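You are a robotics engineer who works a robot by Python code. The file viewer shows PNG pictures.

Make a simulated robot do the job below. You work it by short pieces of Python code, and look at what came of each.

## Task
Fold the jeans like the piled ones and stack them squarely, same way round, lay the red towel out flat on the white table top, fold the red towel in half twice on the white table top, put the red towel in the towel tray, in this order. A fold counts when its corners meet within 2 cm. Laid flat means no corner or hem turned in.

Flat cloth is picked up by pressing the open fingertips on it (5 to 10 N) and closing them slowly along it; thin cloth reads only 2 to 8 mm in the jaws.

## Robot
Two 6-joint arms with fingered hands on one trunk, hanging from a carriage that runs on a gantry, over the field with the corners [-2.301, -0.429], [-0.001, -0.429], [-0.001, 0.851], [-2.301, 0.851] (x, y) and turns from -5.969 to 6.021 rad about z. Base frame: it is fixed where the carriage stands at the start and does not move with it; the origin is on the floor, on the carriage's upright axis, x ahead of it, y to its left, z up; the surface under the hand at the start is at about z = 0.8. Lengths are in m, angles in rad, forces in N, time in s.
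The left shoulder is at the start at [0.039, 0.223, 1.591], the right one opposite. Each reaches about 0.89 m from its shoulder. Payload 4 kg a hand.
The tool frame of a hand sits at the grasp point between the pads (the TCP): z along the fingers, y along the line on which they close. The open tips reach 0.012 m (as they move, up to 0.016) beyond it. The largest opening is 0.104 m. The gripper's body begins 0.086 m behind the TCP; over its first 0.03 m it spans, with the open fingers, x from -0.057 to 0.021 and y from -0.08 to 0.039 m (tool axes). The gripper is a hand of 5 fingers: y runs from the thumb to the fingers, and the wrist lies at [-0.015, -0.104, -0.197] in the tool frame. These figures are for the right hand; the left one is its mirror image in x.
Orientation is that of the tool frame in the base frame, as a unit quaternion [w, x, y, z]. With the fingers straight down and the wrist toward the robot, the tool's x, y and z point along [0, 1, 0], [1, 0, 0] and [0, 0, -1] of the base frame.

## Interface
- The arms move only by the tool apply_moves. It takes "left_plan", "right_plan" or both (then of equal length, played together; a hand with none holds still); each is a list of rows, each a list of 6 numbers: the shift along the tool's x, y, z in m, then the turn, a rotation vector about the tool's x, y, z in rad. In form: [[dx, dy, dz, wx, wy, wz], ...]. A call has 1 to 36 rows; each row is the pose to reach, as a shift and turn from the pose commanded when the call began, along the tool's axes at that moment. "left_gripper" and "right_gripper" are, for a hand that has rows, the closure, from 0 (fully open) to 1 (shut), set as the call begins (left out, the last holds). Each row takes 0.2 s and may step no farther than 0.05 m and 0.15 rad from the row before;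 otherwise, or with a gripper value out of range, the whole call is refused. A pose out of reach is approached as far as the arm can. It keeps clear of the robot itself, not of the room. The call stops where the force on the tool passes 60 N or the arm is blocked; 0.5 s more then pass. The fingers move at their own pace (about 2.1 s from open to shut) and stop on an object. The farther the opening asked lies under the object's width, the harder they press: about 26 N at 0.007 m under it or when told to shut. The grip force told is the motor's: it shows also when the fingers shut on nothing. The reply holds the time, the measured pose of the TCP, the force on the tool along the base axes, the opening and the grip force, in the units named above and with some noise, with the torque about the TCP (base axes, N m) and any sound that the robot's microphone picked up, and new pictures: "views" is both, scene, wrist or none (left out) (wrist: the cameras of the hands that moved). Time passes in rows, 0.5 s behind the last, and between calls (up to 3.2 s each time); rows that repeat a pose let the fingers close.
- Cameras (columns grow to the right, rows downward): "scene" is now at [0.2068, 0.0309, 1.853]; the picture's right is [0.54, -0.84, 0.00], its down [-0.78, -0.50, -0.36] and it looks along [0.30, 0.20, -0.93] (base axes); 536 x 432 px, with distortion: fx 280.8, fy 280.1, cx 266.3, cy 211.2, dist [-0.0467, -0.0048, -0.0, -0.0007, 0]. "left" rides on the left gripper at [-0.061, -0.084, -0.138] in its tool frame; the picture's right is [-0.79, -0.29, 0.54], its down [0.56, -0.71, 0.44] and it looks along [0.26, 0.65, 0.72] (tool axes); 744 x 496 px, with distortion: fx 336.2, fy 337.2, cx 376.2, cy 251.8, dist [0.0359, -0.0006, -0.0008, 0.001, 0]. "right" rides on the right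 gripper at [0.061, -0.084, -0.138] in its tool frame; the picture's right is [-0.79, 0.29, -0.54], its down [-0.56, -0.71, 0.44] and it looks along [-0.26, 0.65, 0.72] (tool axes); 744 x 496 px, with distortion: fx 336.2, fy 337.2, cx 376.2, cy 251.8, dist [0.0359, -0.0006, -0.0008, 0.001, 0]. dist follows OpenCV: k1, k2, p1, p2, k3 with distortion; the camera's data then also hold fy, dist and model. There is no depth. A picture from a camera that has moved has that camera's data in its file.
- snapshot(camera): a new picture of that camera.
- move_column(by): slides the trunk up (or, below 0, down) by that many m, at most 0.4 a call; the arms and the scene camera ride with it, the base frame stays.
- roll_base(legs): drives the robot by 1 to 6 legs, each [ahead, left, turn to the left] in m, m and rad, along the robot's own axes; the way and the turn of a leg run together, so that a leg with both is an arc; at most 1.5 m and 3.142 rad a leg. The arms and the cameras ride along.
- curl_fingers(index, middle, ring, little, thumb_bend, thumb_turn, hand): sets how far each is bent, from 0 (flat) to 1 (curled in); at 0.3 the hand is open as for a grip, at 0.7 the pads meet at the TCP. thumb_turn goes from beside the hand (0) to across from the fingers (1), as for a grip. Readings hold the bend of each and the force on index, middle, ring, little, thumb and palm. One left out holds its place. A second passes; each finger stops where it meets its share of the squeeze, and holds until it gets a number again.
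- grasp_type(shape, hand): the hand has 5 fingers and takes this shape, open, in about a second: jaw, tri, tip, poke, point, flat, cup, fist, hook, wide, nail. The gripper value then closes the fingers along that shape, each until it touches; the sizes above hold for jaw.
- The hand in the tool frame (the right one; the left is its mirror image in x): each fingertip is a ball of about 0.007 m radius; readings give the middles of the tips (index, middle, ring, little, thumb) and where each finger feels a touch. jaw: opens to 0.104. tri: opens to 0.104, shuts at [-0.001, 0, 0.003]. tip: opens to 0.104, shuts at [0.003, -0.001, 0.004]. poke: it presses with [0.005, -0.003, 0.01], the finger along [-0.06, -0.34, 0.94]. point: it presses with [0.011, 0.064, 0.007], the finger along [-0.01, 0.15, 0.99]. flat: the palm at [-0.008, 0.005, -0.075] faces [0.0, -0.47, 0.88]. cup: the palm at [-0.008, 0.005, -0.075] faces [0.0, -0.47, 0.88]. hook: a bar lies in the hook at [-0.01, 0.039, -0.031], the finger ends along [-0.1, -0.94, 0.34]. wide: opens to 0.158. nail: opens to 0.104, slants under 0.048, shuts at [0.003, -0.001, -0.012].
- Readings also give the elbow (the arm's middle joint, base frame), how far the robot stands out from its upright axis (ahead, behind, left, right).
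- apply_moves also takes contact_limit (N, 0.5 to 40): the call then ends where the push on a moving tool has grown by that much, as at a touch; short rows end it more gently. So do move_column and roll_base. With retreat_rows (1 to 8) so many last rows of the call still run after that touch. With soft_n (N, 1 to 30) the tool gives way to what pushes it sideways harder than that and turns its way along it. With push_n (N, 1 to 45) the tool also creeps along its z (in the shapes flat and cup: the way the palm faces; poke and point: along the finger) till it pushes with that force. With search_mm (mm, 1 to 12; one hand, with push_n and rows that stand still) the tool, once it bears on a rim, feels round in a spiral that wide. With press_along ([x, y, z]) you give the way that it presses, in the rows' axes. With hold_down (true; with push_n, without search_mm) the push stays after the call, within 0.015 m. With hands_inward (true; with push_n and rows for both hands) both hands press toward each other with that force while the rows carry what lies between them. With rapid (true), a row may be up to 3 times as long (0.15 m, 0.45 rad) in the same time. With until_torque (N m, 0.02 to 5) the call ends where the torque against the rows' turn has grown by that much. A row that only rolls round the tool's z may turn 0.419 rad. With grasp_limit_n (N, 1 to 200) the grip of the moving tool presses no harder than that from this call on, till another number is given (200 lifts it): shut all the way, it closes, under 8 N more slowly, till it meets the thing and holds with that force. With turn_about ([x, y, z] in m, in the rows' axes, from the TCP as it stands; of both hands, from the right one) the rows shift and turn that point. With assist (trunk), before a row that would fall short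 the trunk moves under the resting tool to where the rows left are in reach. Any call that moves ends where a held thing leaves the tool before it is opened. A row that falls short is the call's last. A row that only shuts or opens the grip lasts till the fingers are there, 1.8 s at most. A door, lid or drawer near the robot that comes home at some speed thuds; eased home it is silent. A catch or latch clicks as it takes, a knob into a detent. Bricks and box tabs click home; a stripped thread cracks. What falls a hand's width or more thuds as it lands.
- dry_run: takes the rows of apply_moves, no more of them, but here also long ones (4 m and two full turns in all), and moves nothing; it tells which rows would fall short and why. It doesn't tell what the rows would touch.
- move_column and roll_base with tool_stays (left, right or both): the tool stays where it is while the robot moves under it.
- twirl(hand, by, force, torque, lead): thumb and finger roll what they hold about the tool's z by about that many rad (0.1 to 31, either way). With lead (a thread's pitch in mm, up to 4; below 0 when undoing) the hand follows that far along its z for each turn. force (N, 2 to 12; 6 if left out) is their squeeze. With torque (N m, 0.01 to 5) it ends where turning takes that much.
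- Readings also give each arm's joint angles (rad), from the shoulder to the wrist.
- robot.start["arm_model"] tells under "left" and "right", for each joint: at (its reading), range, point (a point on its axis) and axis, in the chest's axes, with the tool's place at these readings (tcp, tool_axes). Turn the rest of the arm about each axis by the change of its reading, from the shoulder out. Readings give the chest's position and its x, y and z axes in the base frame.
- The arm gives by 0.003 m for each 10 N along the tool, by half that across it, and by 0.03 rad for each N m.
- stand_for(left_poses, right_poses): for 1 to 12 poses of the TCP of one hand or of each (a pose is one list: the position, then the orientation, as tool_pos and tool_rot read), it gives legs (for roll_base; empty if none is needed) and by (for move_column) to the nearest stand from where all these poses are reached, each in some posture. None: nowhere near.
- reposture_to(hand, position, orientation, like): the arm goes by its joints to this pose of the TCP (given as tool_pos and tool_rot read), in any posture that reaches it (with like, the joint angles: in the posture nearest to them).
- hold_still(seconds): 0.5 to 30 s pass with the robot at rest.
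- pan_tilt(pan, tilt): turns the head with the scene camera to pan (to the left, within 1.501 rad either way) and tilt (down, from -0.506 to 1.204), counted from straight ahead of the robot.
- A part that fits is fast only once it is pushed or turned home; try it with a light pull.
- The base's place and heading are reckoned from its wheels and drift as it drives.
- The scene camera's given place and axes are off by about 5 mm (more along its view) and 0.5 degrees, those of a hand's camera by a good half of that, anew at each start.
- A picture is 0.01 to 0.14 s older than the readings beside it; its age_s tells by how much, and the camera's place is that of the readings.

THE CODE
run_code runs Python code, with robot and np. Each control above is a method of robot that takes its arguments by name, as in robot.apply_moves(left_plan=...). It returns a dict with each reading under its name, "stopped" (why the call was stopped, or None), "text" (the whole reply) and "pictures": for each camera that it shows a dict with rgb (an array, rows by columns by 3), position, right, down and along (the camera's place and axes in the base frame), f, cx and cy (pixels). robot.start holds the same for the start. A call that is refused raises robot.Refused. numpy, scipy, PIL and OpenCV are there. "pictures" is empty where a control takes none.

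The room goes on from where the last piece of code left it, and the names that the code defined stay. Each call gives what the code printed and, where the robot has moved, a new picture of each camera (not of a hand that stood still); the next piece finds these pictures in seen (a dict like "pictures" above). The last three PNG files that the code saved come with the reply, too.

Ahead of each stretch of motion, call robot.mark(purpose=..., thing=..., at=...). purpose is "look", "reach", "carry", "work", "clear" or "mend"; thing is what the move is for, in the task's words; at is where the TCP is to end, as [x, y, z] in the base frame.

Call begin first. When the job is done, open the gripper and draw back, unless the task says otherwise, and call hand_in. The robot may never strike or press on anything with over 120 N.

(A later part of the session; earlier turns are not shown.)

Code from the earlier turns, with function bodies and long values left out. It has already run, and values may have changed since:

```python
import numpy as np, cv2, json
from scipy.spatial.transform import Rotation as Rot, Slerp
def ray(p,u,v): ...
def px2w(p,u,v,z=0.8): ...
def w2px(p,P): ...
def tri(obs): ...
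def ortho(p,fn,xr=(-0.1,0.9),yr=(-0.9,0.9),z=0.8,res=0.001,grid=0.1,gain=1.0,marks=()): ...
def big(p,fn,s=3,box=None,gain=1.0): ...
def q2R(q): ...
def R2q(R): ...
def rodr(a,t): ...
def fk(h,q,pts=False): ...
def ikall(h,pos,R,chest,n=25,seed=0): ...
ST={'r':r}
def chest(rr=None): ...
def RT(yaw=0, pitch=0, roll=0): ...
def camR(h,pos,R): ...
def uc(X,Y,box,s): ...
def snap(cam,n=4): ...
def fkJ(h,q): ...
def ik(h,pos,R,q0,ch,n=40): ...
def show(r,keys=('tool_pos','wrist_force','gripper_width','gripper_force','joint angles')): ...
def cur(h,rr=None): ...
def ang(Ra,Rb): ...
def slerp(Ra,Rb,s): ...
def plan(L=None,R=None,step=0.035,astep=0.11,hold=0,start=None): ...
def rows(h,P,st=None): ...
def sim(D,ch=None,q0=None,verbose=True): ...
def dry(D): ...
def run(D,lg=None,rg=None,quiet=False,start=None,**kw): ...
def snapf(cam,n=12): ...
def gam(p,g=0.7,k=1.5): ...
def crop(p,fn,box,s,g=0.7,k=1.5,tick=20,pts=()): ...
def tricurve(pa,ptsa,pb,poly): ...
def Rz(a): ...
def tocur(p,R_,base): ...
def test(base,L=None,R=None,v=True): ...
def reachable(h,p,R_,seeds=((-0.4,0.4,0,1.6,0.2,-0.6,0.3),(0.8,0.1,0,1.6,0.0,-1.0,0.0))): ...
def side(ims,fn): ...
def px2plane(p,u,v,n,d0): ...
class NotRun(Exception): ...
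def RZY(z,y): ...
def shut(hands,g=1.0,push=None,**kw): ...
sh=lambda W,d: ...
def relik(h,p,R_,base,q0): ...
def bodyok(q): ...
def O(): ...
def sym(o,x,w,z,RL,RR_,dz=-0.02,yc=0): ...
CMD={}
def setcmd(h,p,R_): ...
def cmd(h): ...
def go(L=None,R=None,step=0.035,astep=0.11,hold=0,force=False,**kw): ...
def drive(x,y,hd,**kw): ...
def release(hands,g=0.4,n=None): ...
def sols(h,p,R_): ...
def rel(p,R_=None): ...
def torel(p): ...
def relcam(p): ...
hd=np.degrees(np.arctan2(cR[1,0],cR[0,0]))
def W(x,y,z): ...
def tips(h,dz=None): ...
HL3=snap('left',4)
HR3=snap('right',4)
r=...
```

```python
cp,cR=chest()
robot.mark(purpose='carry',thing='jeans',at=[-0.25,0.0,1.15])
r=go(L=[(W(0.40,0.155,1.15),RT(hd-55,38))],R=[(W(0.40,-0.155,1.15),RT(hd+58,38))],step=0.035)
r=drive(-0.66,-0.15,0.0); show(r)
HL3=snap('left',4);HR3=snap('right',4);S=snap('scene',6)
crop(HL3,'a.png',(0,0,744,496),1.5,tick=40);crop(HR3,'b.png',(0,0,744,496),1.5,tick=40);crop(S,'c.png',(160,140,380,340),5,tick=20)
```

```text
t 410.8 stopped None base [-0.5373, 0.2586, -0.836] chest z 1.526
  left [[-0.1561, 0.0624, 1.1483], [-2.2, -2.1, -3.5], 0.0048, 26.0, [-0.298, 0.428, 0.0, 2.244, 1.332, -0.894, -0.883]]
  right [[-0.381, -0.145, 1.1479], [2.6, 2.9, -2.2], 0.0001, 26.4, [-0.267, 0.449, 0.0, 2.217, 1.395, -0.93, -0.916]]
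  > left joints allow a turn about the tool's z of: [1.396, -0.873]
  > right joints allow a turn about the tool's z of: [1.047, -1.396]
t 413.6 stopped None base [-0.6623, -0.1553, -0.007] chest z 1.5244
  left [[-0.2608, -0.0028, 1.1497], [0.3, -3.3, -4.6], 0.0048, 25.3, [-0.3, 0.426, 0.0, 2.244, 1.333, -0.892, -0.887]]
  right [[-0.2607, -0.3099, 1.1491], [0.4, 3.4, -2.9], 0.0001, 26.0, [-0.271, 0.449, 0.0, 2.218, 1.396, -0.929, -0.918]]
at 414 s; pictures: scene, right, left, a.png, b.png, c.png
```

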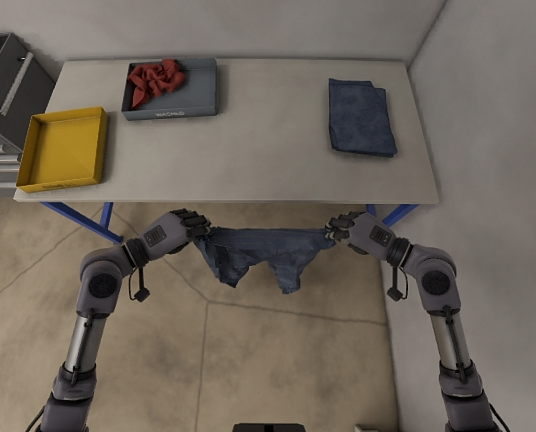

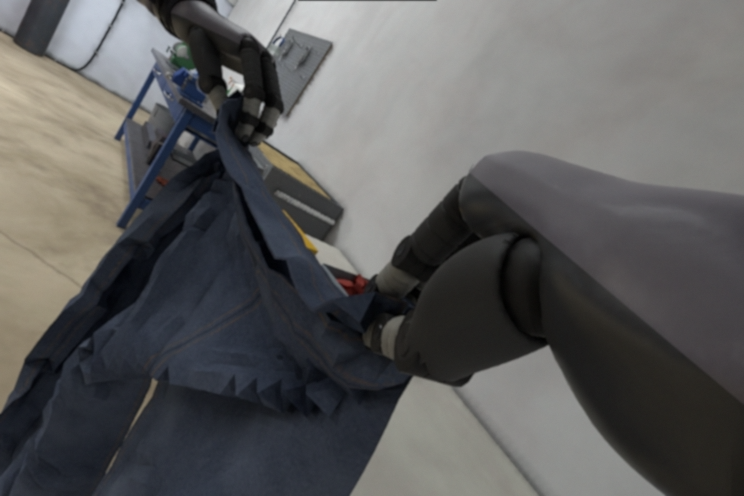

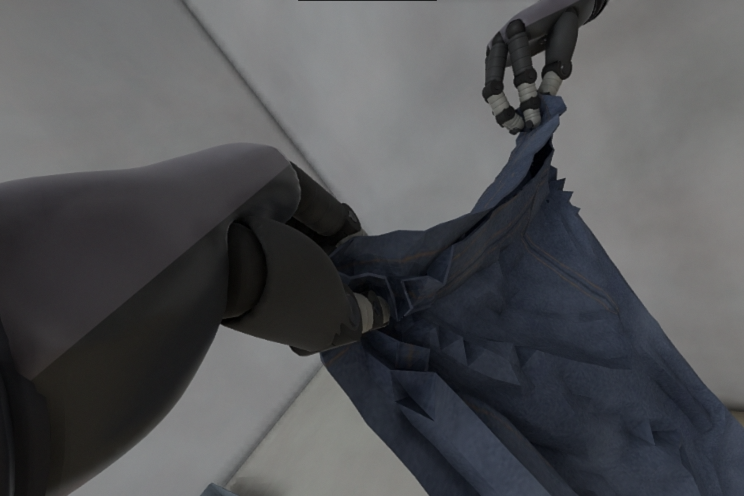

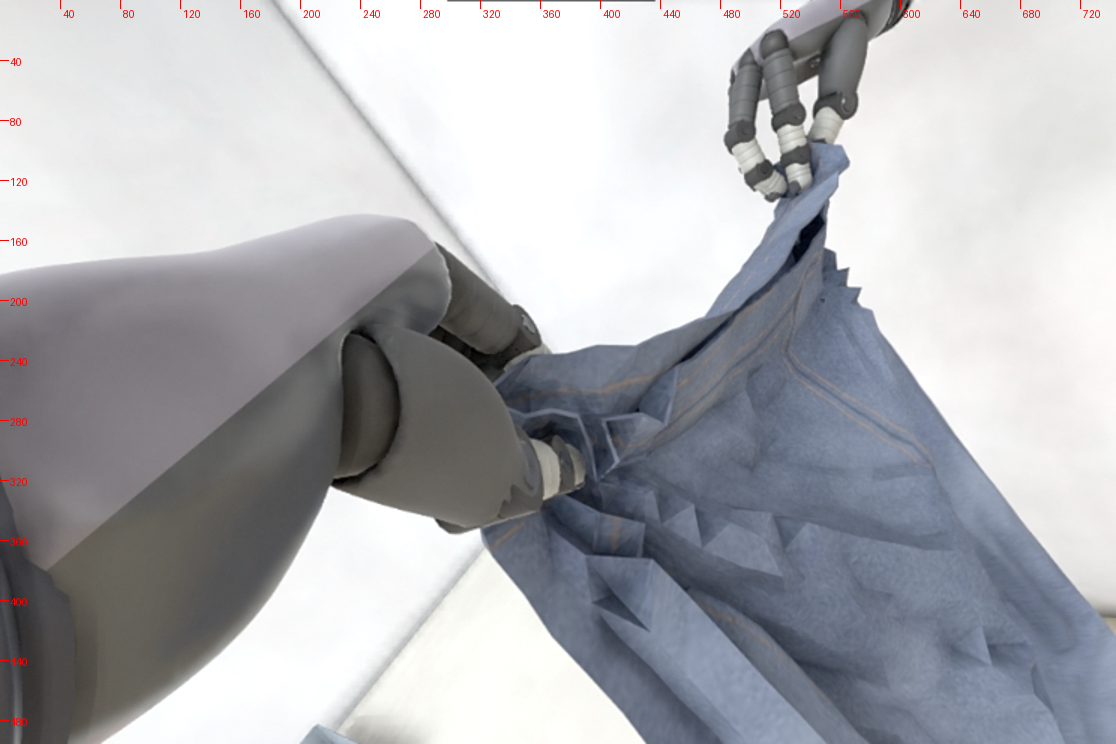

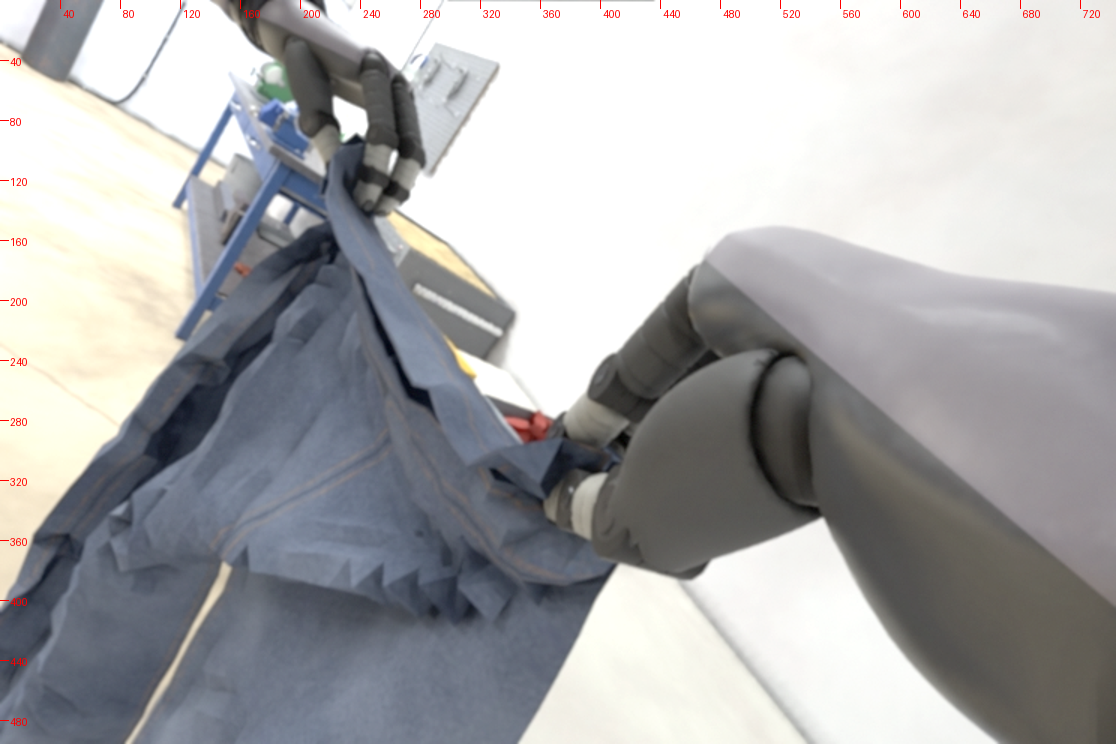

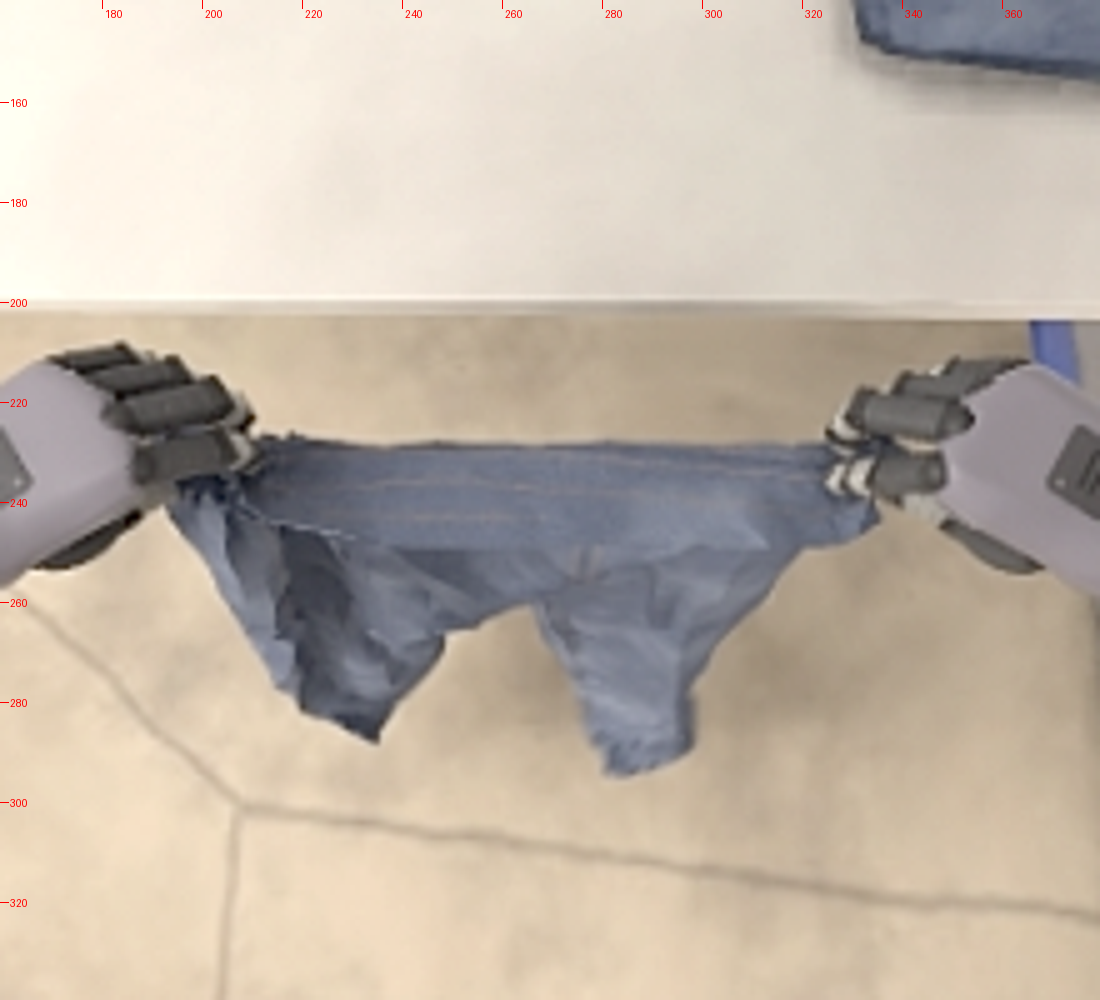

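```python
o=O(); print(o)
robot.mark(purpose='carry',thing='jeans',at=[-0.08,0.0,1.38])
r=go(L=[([-0.08,-0.003,1.38],RT(-50,52))],R=[([-0.08,-0.305,1.38],RT(52,52))],step=0.03)
r=robot.hold_still(seconds=1.0); ST['r']=r; show(r)
HL3=snap('left',4);HR3=snap('right',4);S=snap('scene',8)
crop(HL3,'a.png',(0,0,744,496),1.5,tick=40);crop(HR3,'b.png',(0,0,744,496),1.5,tick=40);crop(S,'c.png',(160,60,380,280),5,tick=20)
```

```text
[-0.662 -0.155  1.524]
t 416.6 stopped None base [-0.6622, -0.1557, -0.007] chest z 1.5244
  left [[-0.0796, -0.0071, 1.3786], [-0.3, -0.6, -3.9], 0.0048, 25.6, [0.377, 0.325, 0.0, 2.082, 1.225, -1.03, -0.469]]
  right [[-0.0781, -0.3034, 1.378], [0.5, 2.2, -2.7], 0.0001, 26.0, [0.407, 0.312, 0.0, 2.046, 1.269, -1.066, -0.503]]
  > left joints allow a turn about the tool's z of: [1.571, -1.047]
  > right joints allow a turn about the tool's z of: [1.047, -1.571]
t 417.6 stopped None base [-0.6623, -0.1557, -0.007] chest z 1.5244
  left [[-0.0799, -0.007, 1.3786], [0.1, -0.9, -3.6], 0.0048, 26.3, [0.374, 0.325, 0.0, 2.086, 1.223, -1.028, -0.469]]
  right [[-0.0794, -0.3028, 1.3782], [0.1, 1.6, -2.2], 0.0001, 25.9, [0.405, 0.311, 0.0, 2.047, 1.265, -1.065, -0.503]]
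at 418 s; pictures: scene, right, left, a.png, b.png, c.png
```

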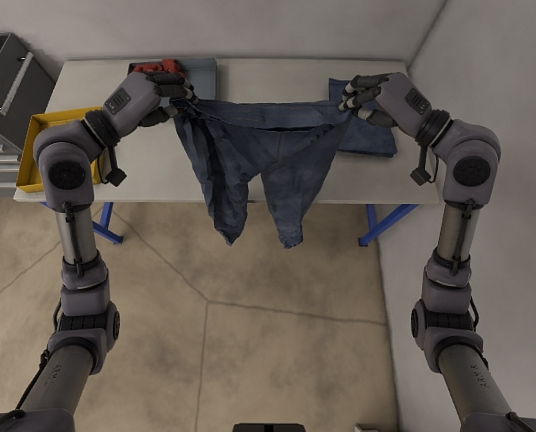

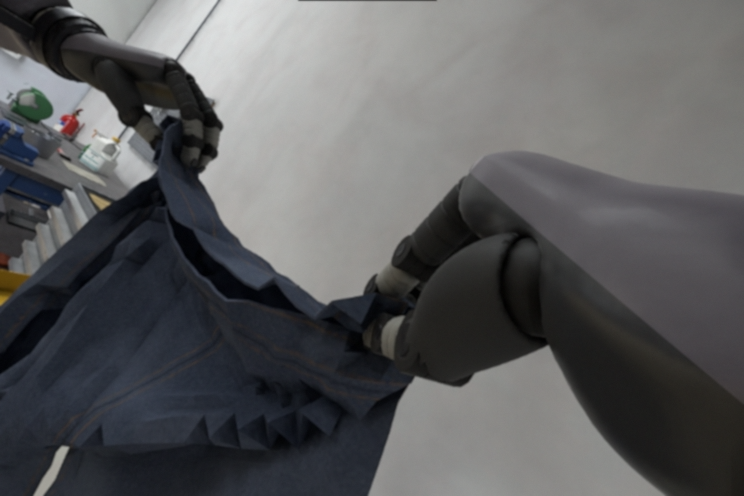

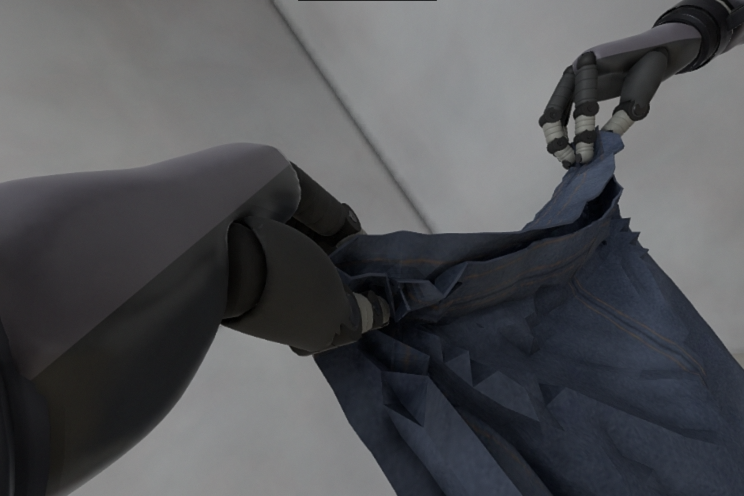

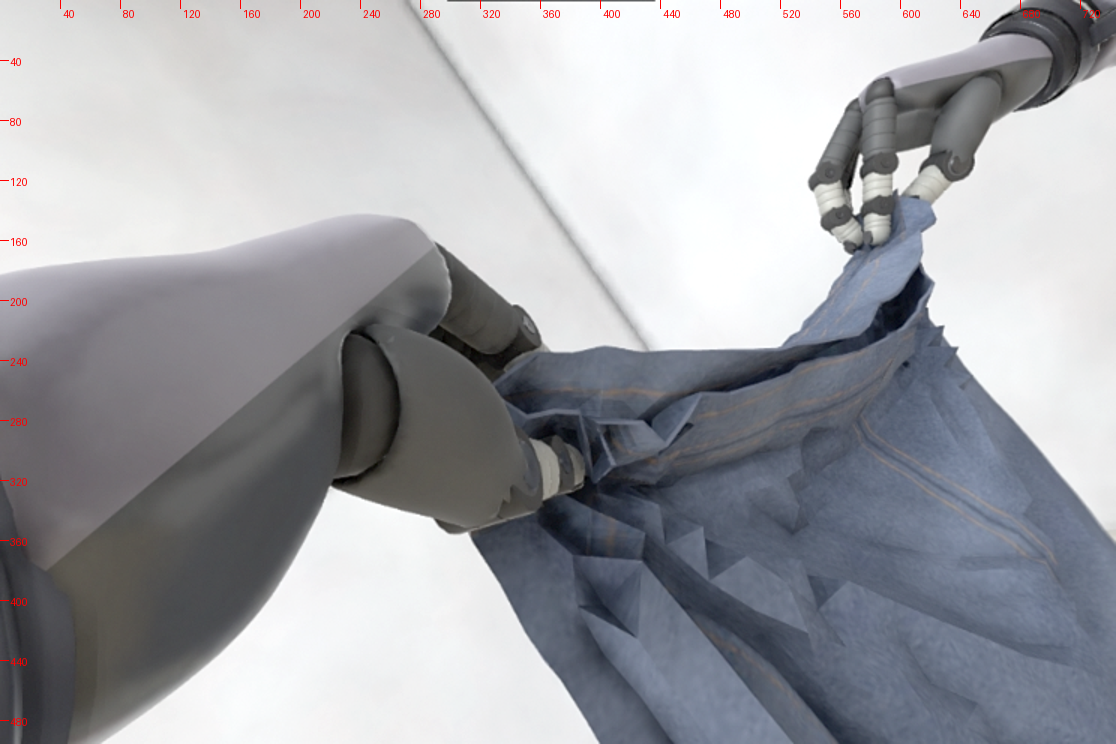

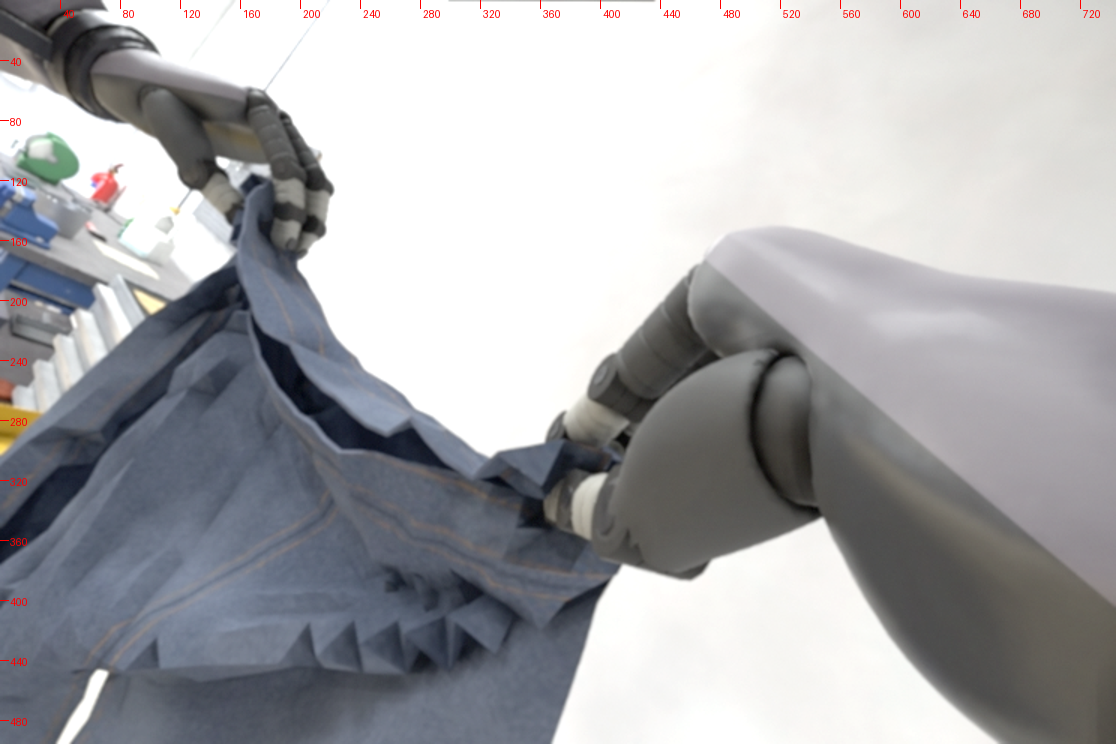

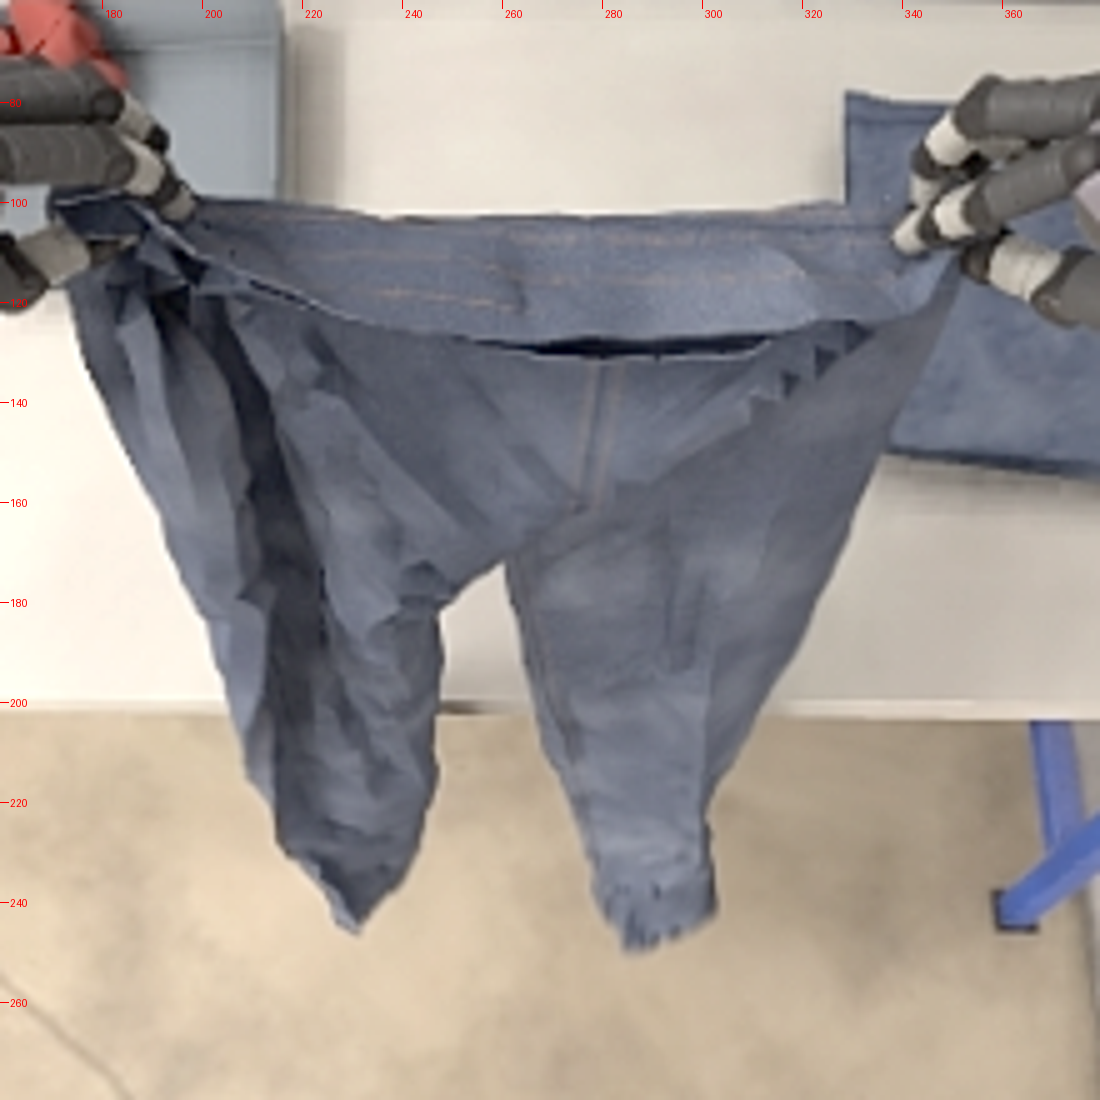

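```python
for n,(u,v) in dict(Ltip=(230,246),Lout=(215,229),Lin=(243,232),Rtip=(286,249),Rout=(303,242),Rin=(278,238),crotch=(261,171)).items():
    print(n,[px2plane(S,u,v,[1,0,0],x).round(3).tolist() for x in(-0.14,-0.10,-0.06)])
S=snap('scene',16)
crop(S,'c.png',(200,200,320,265),10,tick=10,g=0.6,k=1.8)
```

```text
Ltip [[-0.14, 0.002, 0.577], [-0.1, 0.023, 0.419], [-0.06, 0.043, 0.26]]
Lout [[-0.14, 0.025, 0.827], [-0.1, 0.049, 0.701], [-0.06, 0.073, 0.575]]
Lin [[-0.14, -0.072, 0.788], [-0.1, -0.061, 0.657], [-0.06, -0.05, 0.526]]
Rtip [[-0.14, -0.249, 0.515], [-0.1, -0.262, 0.347], [-0.06, -0.274, 0.18]]
Rout [[-0.14, -0.313, 0.638], [-0.1, -0.334, 0.487], [-0.06, -0.354, 0.336]]
Rin [[-0.14, -0.205, 0.703], [-0.1, -0.211, 0.561], [-0.06, -0.218, 0.419]]
crotch [[-0.14, -0.147, 1.246], [-0.1, -0.145, 1.175], [-0.06, -0.144, 1.103]]
at 422 s; pictures: c.png
```

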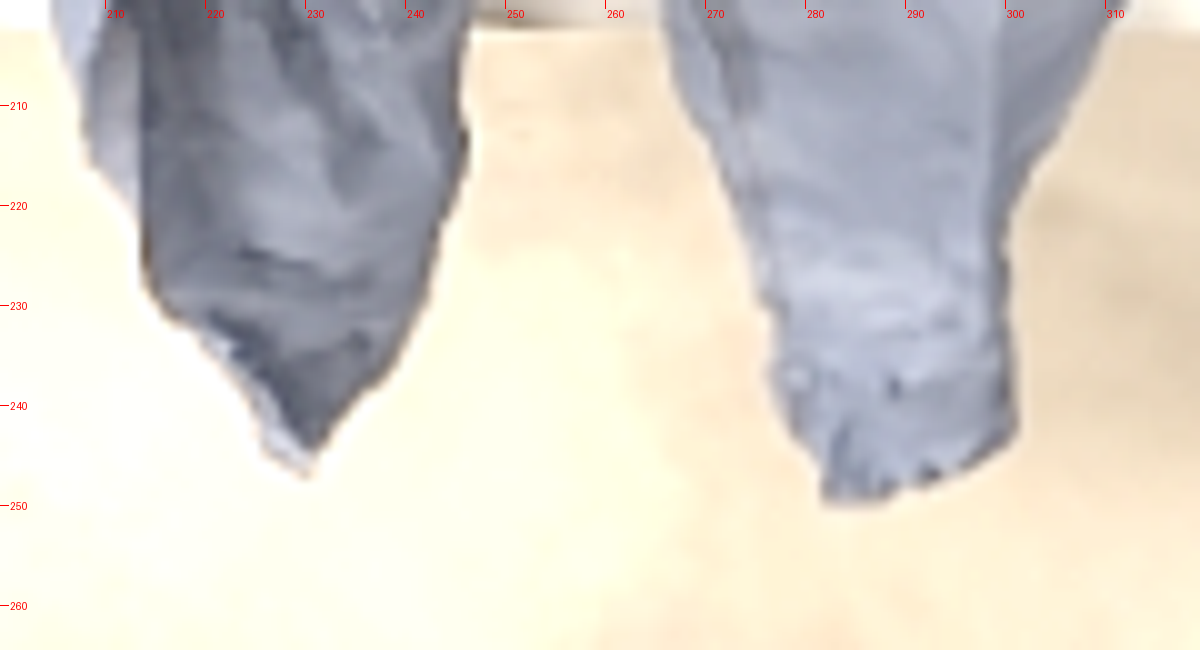

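```python
robot.mark(purpose='carry',thing='jeans',at=[0.33,-0.01,1.0])
r=go(L=[([-0.12,-0.008,1.03],RT(-62,35))],R=[([-0.12,-0.308,1.03],RT(58,35))],step=0.04)
r=drive(-0.22,-0.165,0.0,contact_limit=None) if False else drive(-0.22,-0.165,0.0); show(r)
HL3=snap('left',4);HR3=snap('right',4);S=snap('scene',8)
crop(HL3,'a.png',(0,0,744,496),1.5,tick=40);crop(HR3,'b.png',(0,0,744,496),1.5,tick=40);crop(S,'c.png',(150,150,390,420),4,tick=20)
```

```text
t 423.9 stopped None base [-0.6623, -0.1557, -0.007] chest z 1.5245
  left [[-0.1202, -0.0107, 1.0295], [0.4, -1.1, -3.7], 0.0047, 26.1, [0.232, 0.195, 0.0, 1.381, 1.396, -1.152, -1.374]]
  right [[-0.1208, -0.3049, 1.0275], [0.2, 0.5, -1.3], 0.0001, 26.0, [0.204, 0.187, 0.0, 1.417, 1.372, -1.093, -1.335]]
  > left joints allow a turn about the tool's z of: [1.745, -1.396]
  > right joints allow a turn about the tool's z of: [1.396, -1.92]
t 426.8 stopped None base [-0.2175, -0.161, 0.004] chest z 1.5257
  left [[0.3224, -0.0112, 1.0298], [-1.2, -0.9, -1.8], 0.0047, 25.7, [0.234, 0.194, 0.0, 1.384, 1.389, -1.155, -1.365]]
  right [[0.3259, -0.3065, 1.0288], [-0.6, 1.7, -1.8], 0.0001, 25.6, [0.201, 0.188, 0.0, 1.426, 1.367, -1.091, -1.328]]
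at 427 s; pictures: scene, right, left, a.png, b.png, c.png
```

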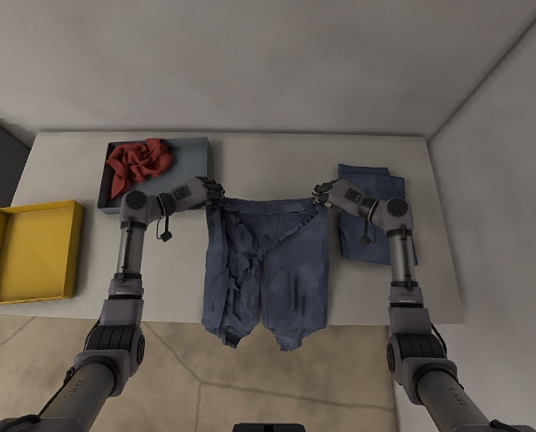

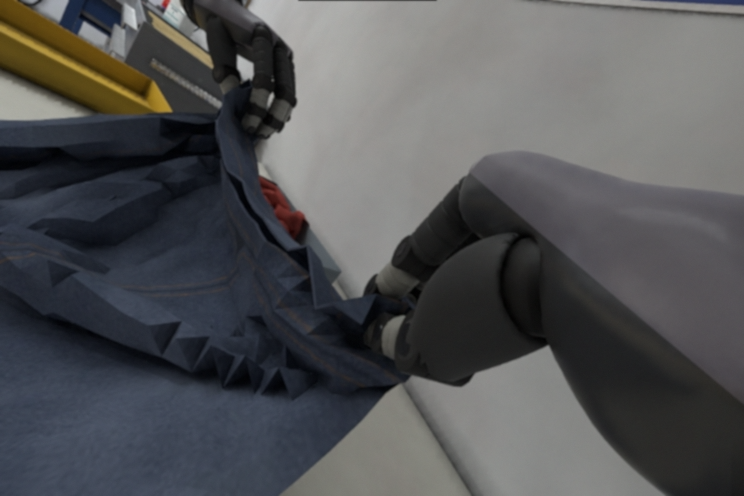

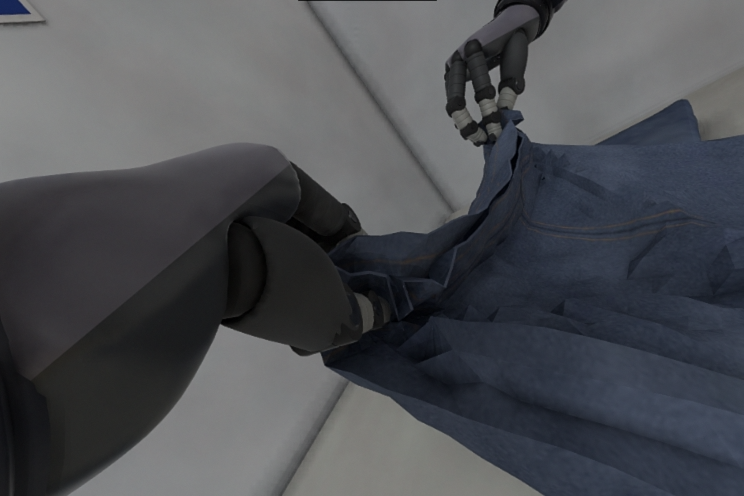

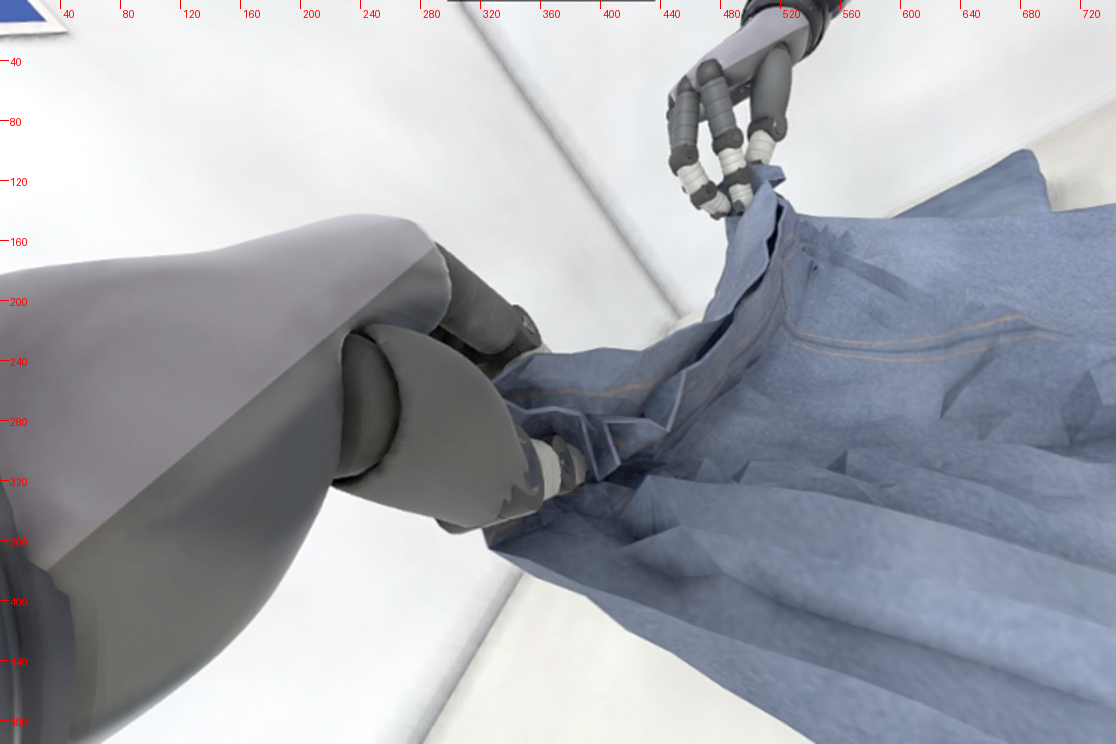

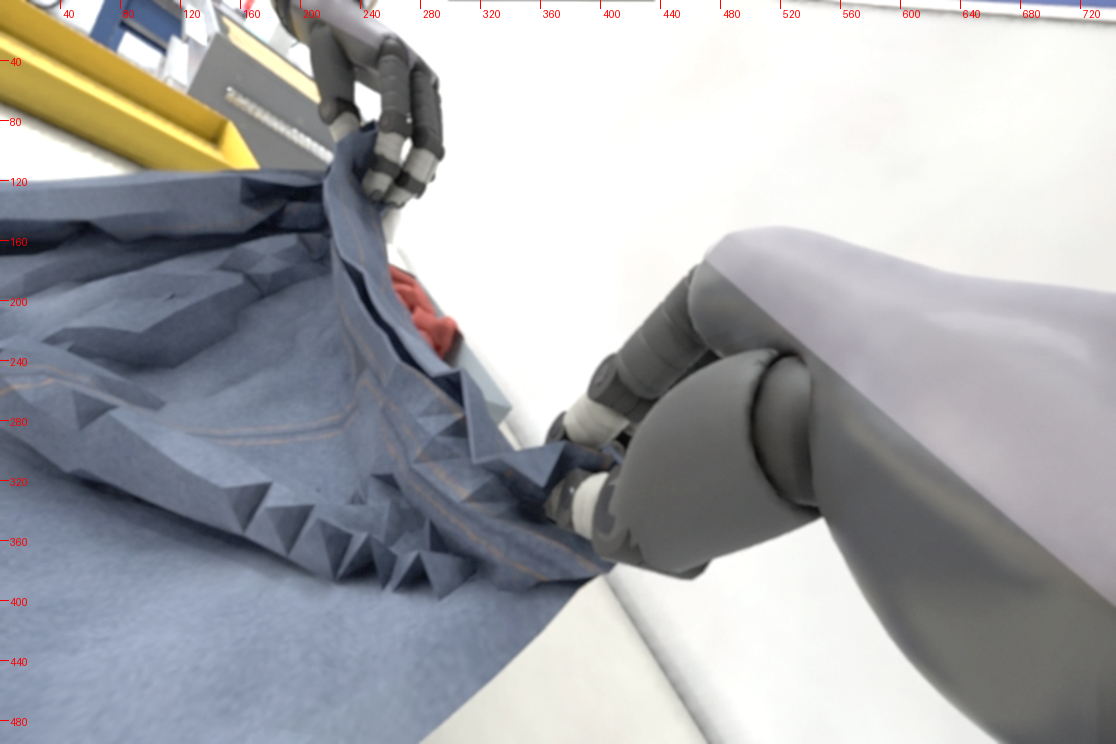

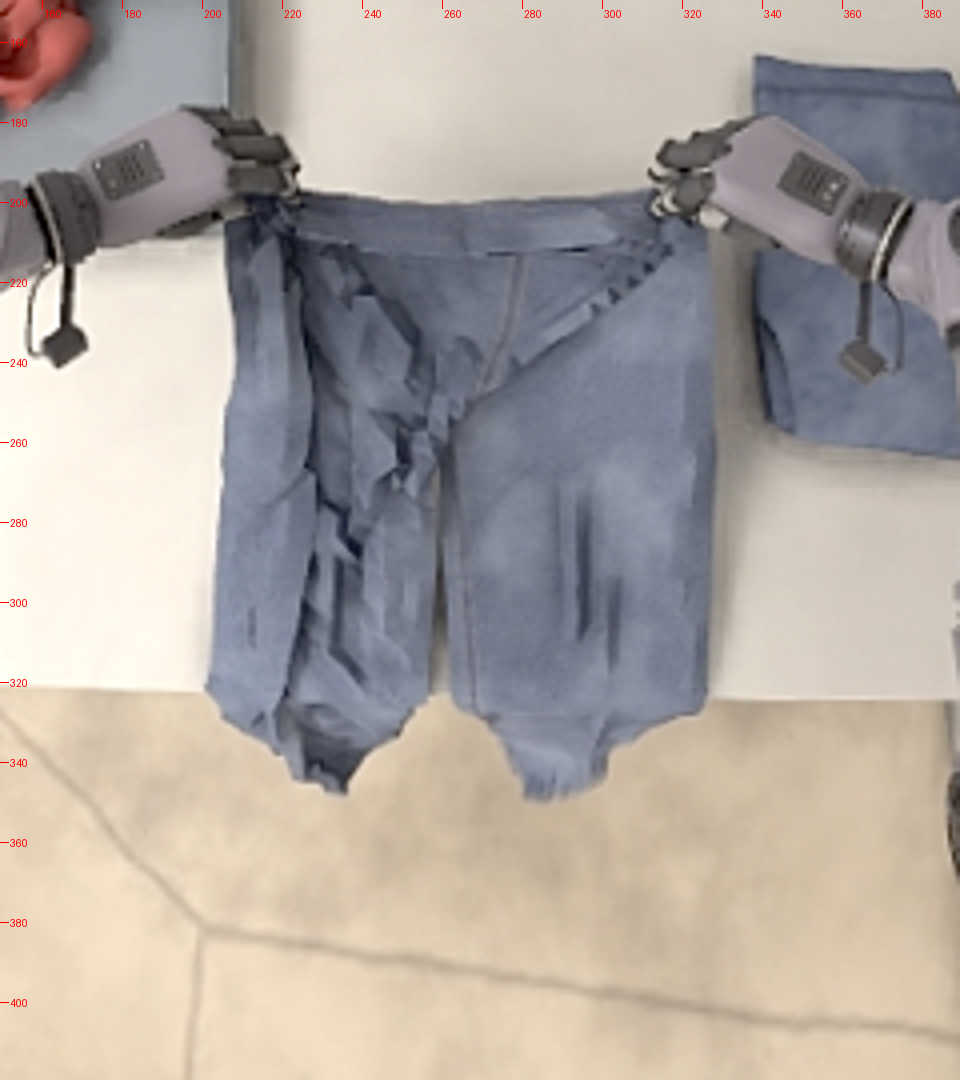

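```python
for bz in (1.45,1.40):
  for x,pt in ((0.62,18),(0.64,22),(0.66,25)):
    base=(-0.01,-0.165,0.0,bz)
    res=[]
    for h,y,yw in (('left',-0.015,-50),('right',-0.315,50)):
        q,e=relik(h,np.array([x,y,0.845]),RT(yw,pt),base,ST['r'][h+'_joint angles']); res.append((q.round(2).tolist(),round(e,4)))
    print(bz,x,pt,res)
```

```text
1.45 0.62 18 [([0.58, 0.04, 0.0, 0.71, 1.02, -0.85, -1.4], 0.0066), ([0.92, 0.07, 0.0, 0.03, 1.34, -0.75, -1.86], 0.0072)]
1.45 0.64 22 [([0.65, 0.06, 0.0, 0.58, 1.17, -0.82, -1.54], 0.0255), ([0.62, 0.06, 0.0, 0.63, 1.16, -0.82, -1.51], 0.0246)]
1.45 0.66 25 [([0.65, 0.07, 0.0, 0.58, 1.25, -0.8, -1.57], 0.042), ([0.63, 0.07, 0.0, 0.63, 1.23, -0.81, -1.55], 0.0412)]
1.4 0.62 18 [([0.55, 0.04, 0.0, 0.89, 0.94, -0.95, -1.27], 0.0002), ([0.55, 0.04, 0.0, 0.89, 0.94, -0.95, -1.27], 0.0002)]
1.4 0.64 22 [([0.67, 0.06, 0.0, 0.65, 1.13, -0.89, -1.46], 0.0), ([0.67, 0.06, 0.0, 0.65, 1.13, -0.89, -1.46], 0.0)]
1.4 0.66 25 [([1.0, 0.09, 0.0, 0.03, 1.46, -0.82, -1.93], 0.0095), ([0.89, 0.09, 0.0, 0.21, 1.37, -0.84, -1.78], 0.0135)]
at 427 s; pictures: none, as the robot has not moved
```

```python
Rs=np.array([[0,1,0],[0,0,-1],[-1,0,0]],float)  # cols: x=-Z, y=+X, z=-Y
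print(np.linalg.det(Rs))
for x in (0.05,0.12):
  for z in (-0.65,-0.6,-0.55,-0.5,-0.45,-0.4):
    for tilt in (25,):
        Rr=Rot.from_euler('x',tilt,degrees=True).as_matrix()@Rs
        L=[rel([0.3,0.15,z],Rr),rel([x,0.15,z],Rr),rel([x,0.02,z],Rr)]
        D=plan(L,None,step=0.03,astep=0.15); ok,q=sim(D,verbose=False)
        print(x,z,tilt,len(D['left']),ok,q['left'].round(2),dry(D).split('\n')[0][:230])
```

```text
1.0
0.05 -0.65 25 23 True [-0.72  0.01  0.    1.35  1.96 -0.9  -1.22] every row is in reach
0.05 -0.6 25 22 True [-0.87 -0.    0.    1.64  1.84 -0.85 -1.05] every row is in reach
0.05 -0.55 25 22 True [-1.   -0.03  0.    1.87  1.72 -0.83 -0.91] every row is in reach
0.05 -0.5 25 22 True [-1.12 -0.06  0.    2.08  1.61 -0.84 -0.79] every row is in reach
0.05 -0.45 25 22 False [-1.15 -0.1   0.    2.27  1.51 -0.87 -0.69] left hand would fall short: row 17, 18, 19, 20, 21, 22 (row 17: joint 1 at its end (1 is at the shoulder); short by 0.014 m and 0.0 rad; the last pose is in reach with the trunk moved by 0.05 m; with assist the robot looks for a p
0.05 -0.4 25 22 False [-1.15 -0.16  0.    2.47  1.44 -0.94 -0.61] left hand would fall short: row 16, 17, 18, 19, 20, 21, 22 (row 16: joint 1, 4 at its end (1 is at the shoulder); short by 0.024 m and 0.0 rad; the last pose is in reach with the trunk moved by 0.1 m; with assist the robot looks f
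0.12 -0.65 25 20 True [-0.63 -0.    0.    1.41  1.82 -0.85 -1.04] every row is in reach
0.12 -0.6 25 20 True [-0.76 -0.03  0.    1.68  1.67 -0.82 -0.85] every row is in reach
0.12 -0.55 25 20 True [-0.87 -0.06  0.    1.91  1.53 -0.83 -0.69] every row is in reach
0.12 -0.5 25 20 True [-0.97 -0.11  0.    2.12  1.41 -0.87 -0.55] every row is in reach
0.12 -0.45 25 20 True [-1.07 -0.17  0.    2.3   1.3  -0.93 -0.45] every row is in reach
0.12 -0.4 25 20 False [-1.15 -0.25  0.    2.47  1.21 -1.03 -0.37] left hand would fall short: row 16, 17, 18, 19, 20 (row 16: joint 1 at its end (1 is at the shoulder); short by 0.005 m and 0.0 rad; another posture of the arm reaches the last pose; with assist the robot looks for a place from wh
at 431 s; pictures: scene
```

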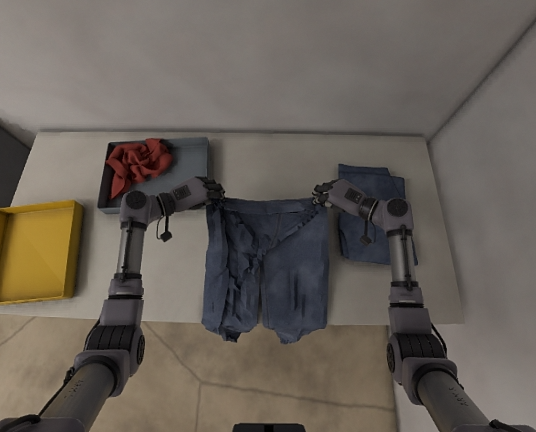

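```python
robot.mark(purpose='carry',thing='jeans',at=[0.635,-0.02,0.84])
r=drive(-0.05,-0.17,0.0)
r=robot.move_column(by=-0.135); ST['r']=r; show(r)
r=go(L=[([0.60,-0.025,0.875],RT(-48,20)),([0.635,-0.025,0.842],RT(-42,15))],R=[([0.60,-0.325,0.875],RT(48,20)),([0.635,-0.325,0.842],RT(42,15))],step=0.025)
HL3=snap('left',4);HR3=snap('right',4);S=snap('scene',8)
crop(HL3,'a.png',(0,0,744,496),1.5,tick=40);crop(HR3,'b.png',(0,0,744,496),1.5,tick=40);crop(S,'c.png',(150,120,390,432),3.5,tick=20)
```

```text
t 435.2 stopped None base [-0.0441, -0.1722, -0.004] chest z 1.3905
  left [[0.4944, -0.0248, 0.8947], [0.5, -1.7, -1.2], 0.0047, 26.3, [0.232, 0.195, 0.0, 1.384, 1.391, -1.154, -1.367]]
  right [[0.4954, -0.3201, 0.8948], [0.7, -0.1, -0.1], 0.0001, 25.8, [0.201, 0.188, 0.0, 1.426, 1.368, -1.091, -1.33]]
t 437.1 stopped None base [-0.044, -0.1722, -0.004] chest z 1.3909
  left [[0.6307, -0.0259, 0.8406], [-1.6, -1.0, -0.6], 0.0043, 26.4, [0.771, -0.01, 0.0, 0.518, 0.873, -0.747, -1.227]]
  right [[0.6327, -0.3222, 0.84], [-0.6, 1.4, -1.1], 0.0001, 26.2, [0.791, 0.003, 0.0, 0.482, 0.902, -0.742, -1.251]]
  > left joints allow a turn about the tool's z of: [0.0, -1.745]
  > right joints allow a turn about the tool's z of: [1.745, 0.0]
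at 438 s; pictures: scene, right, left, a.png, b.png, c.png
```

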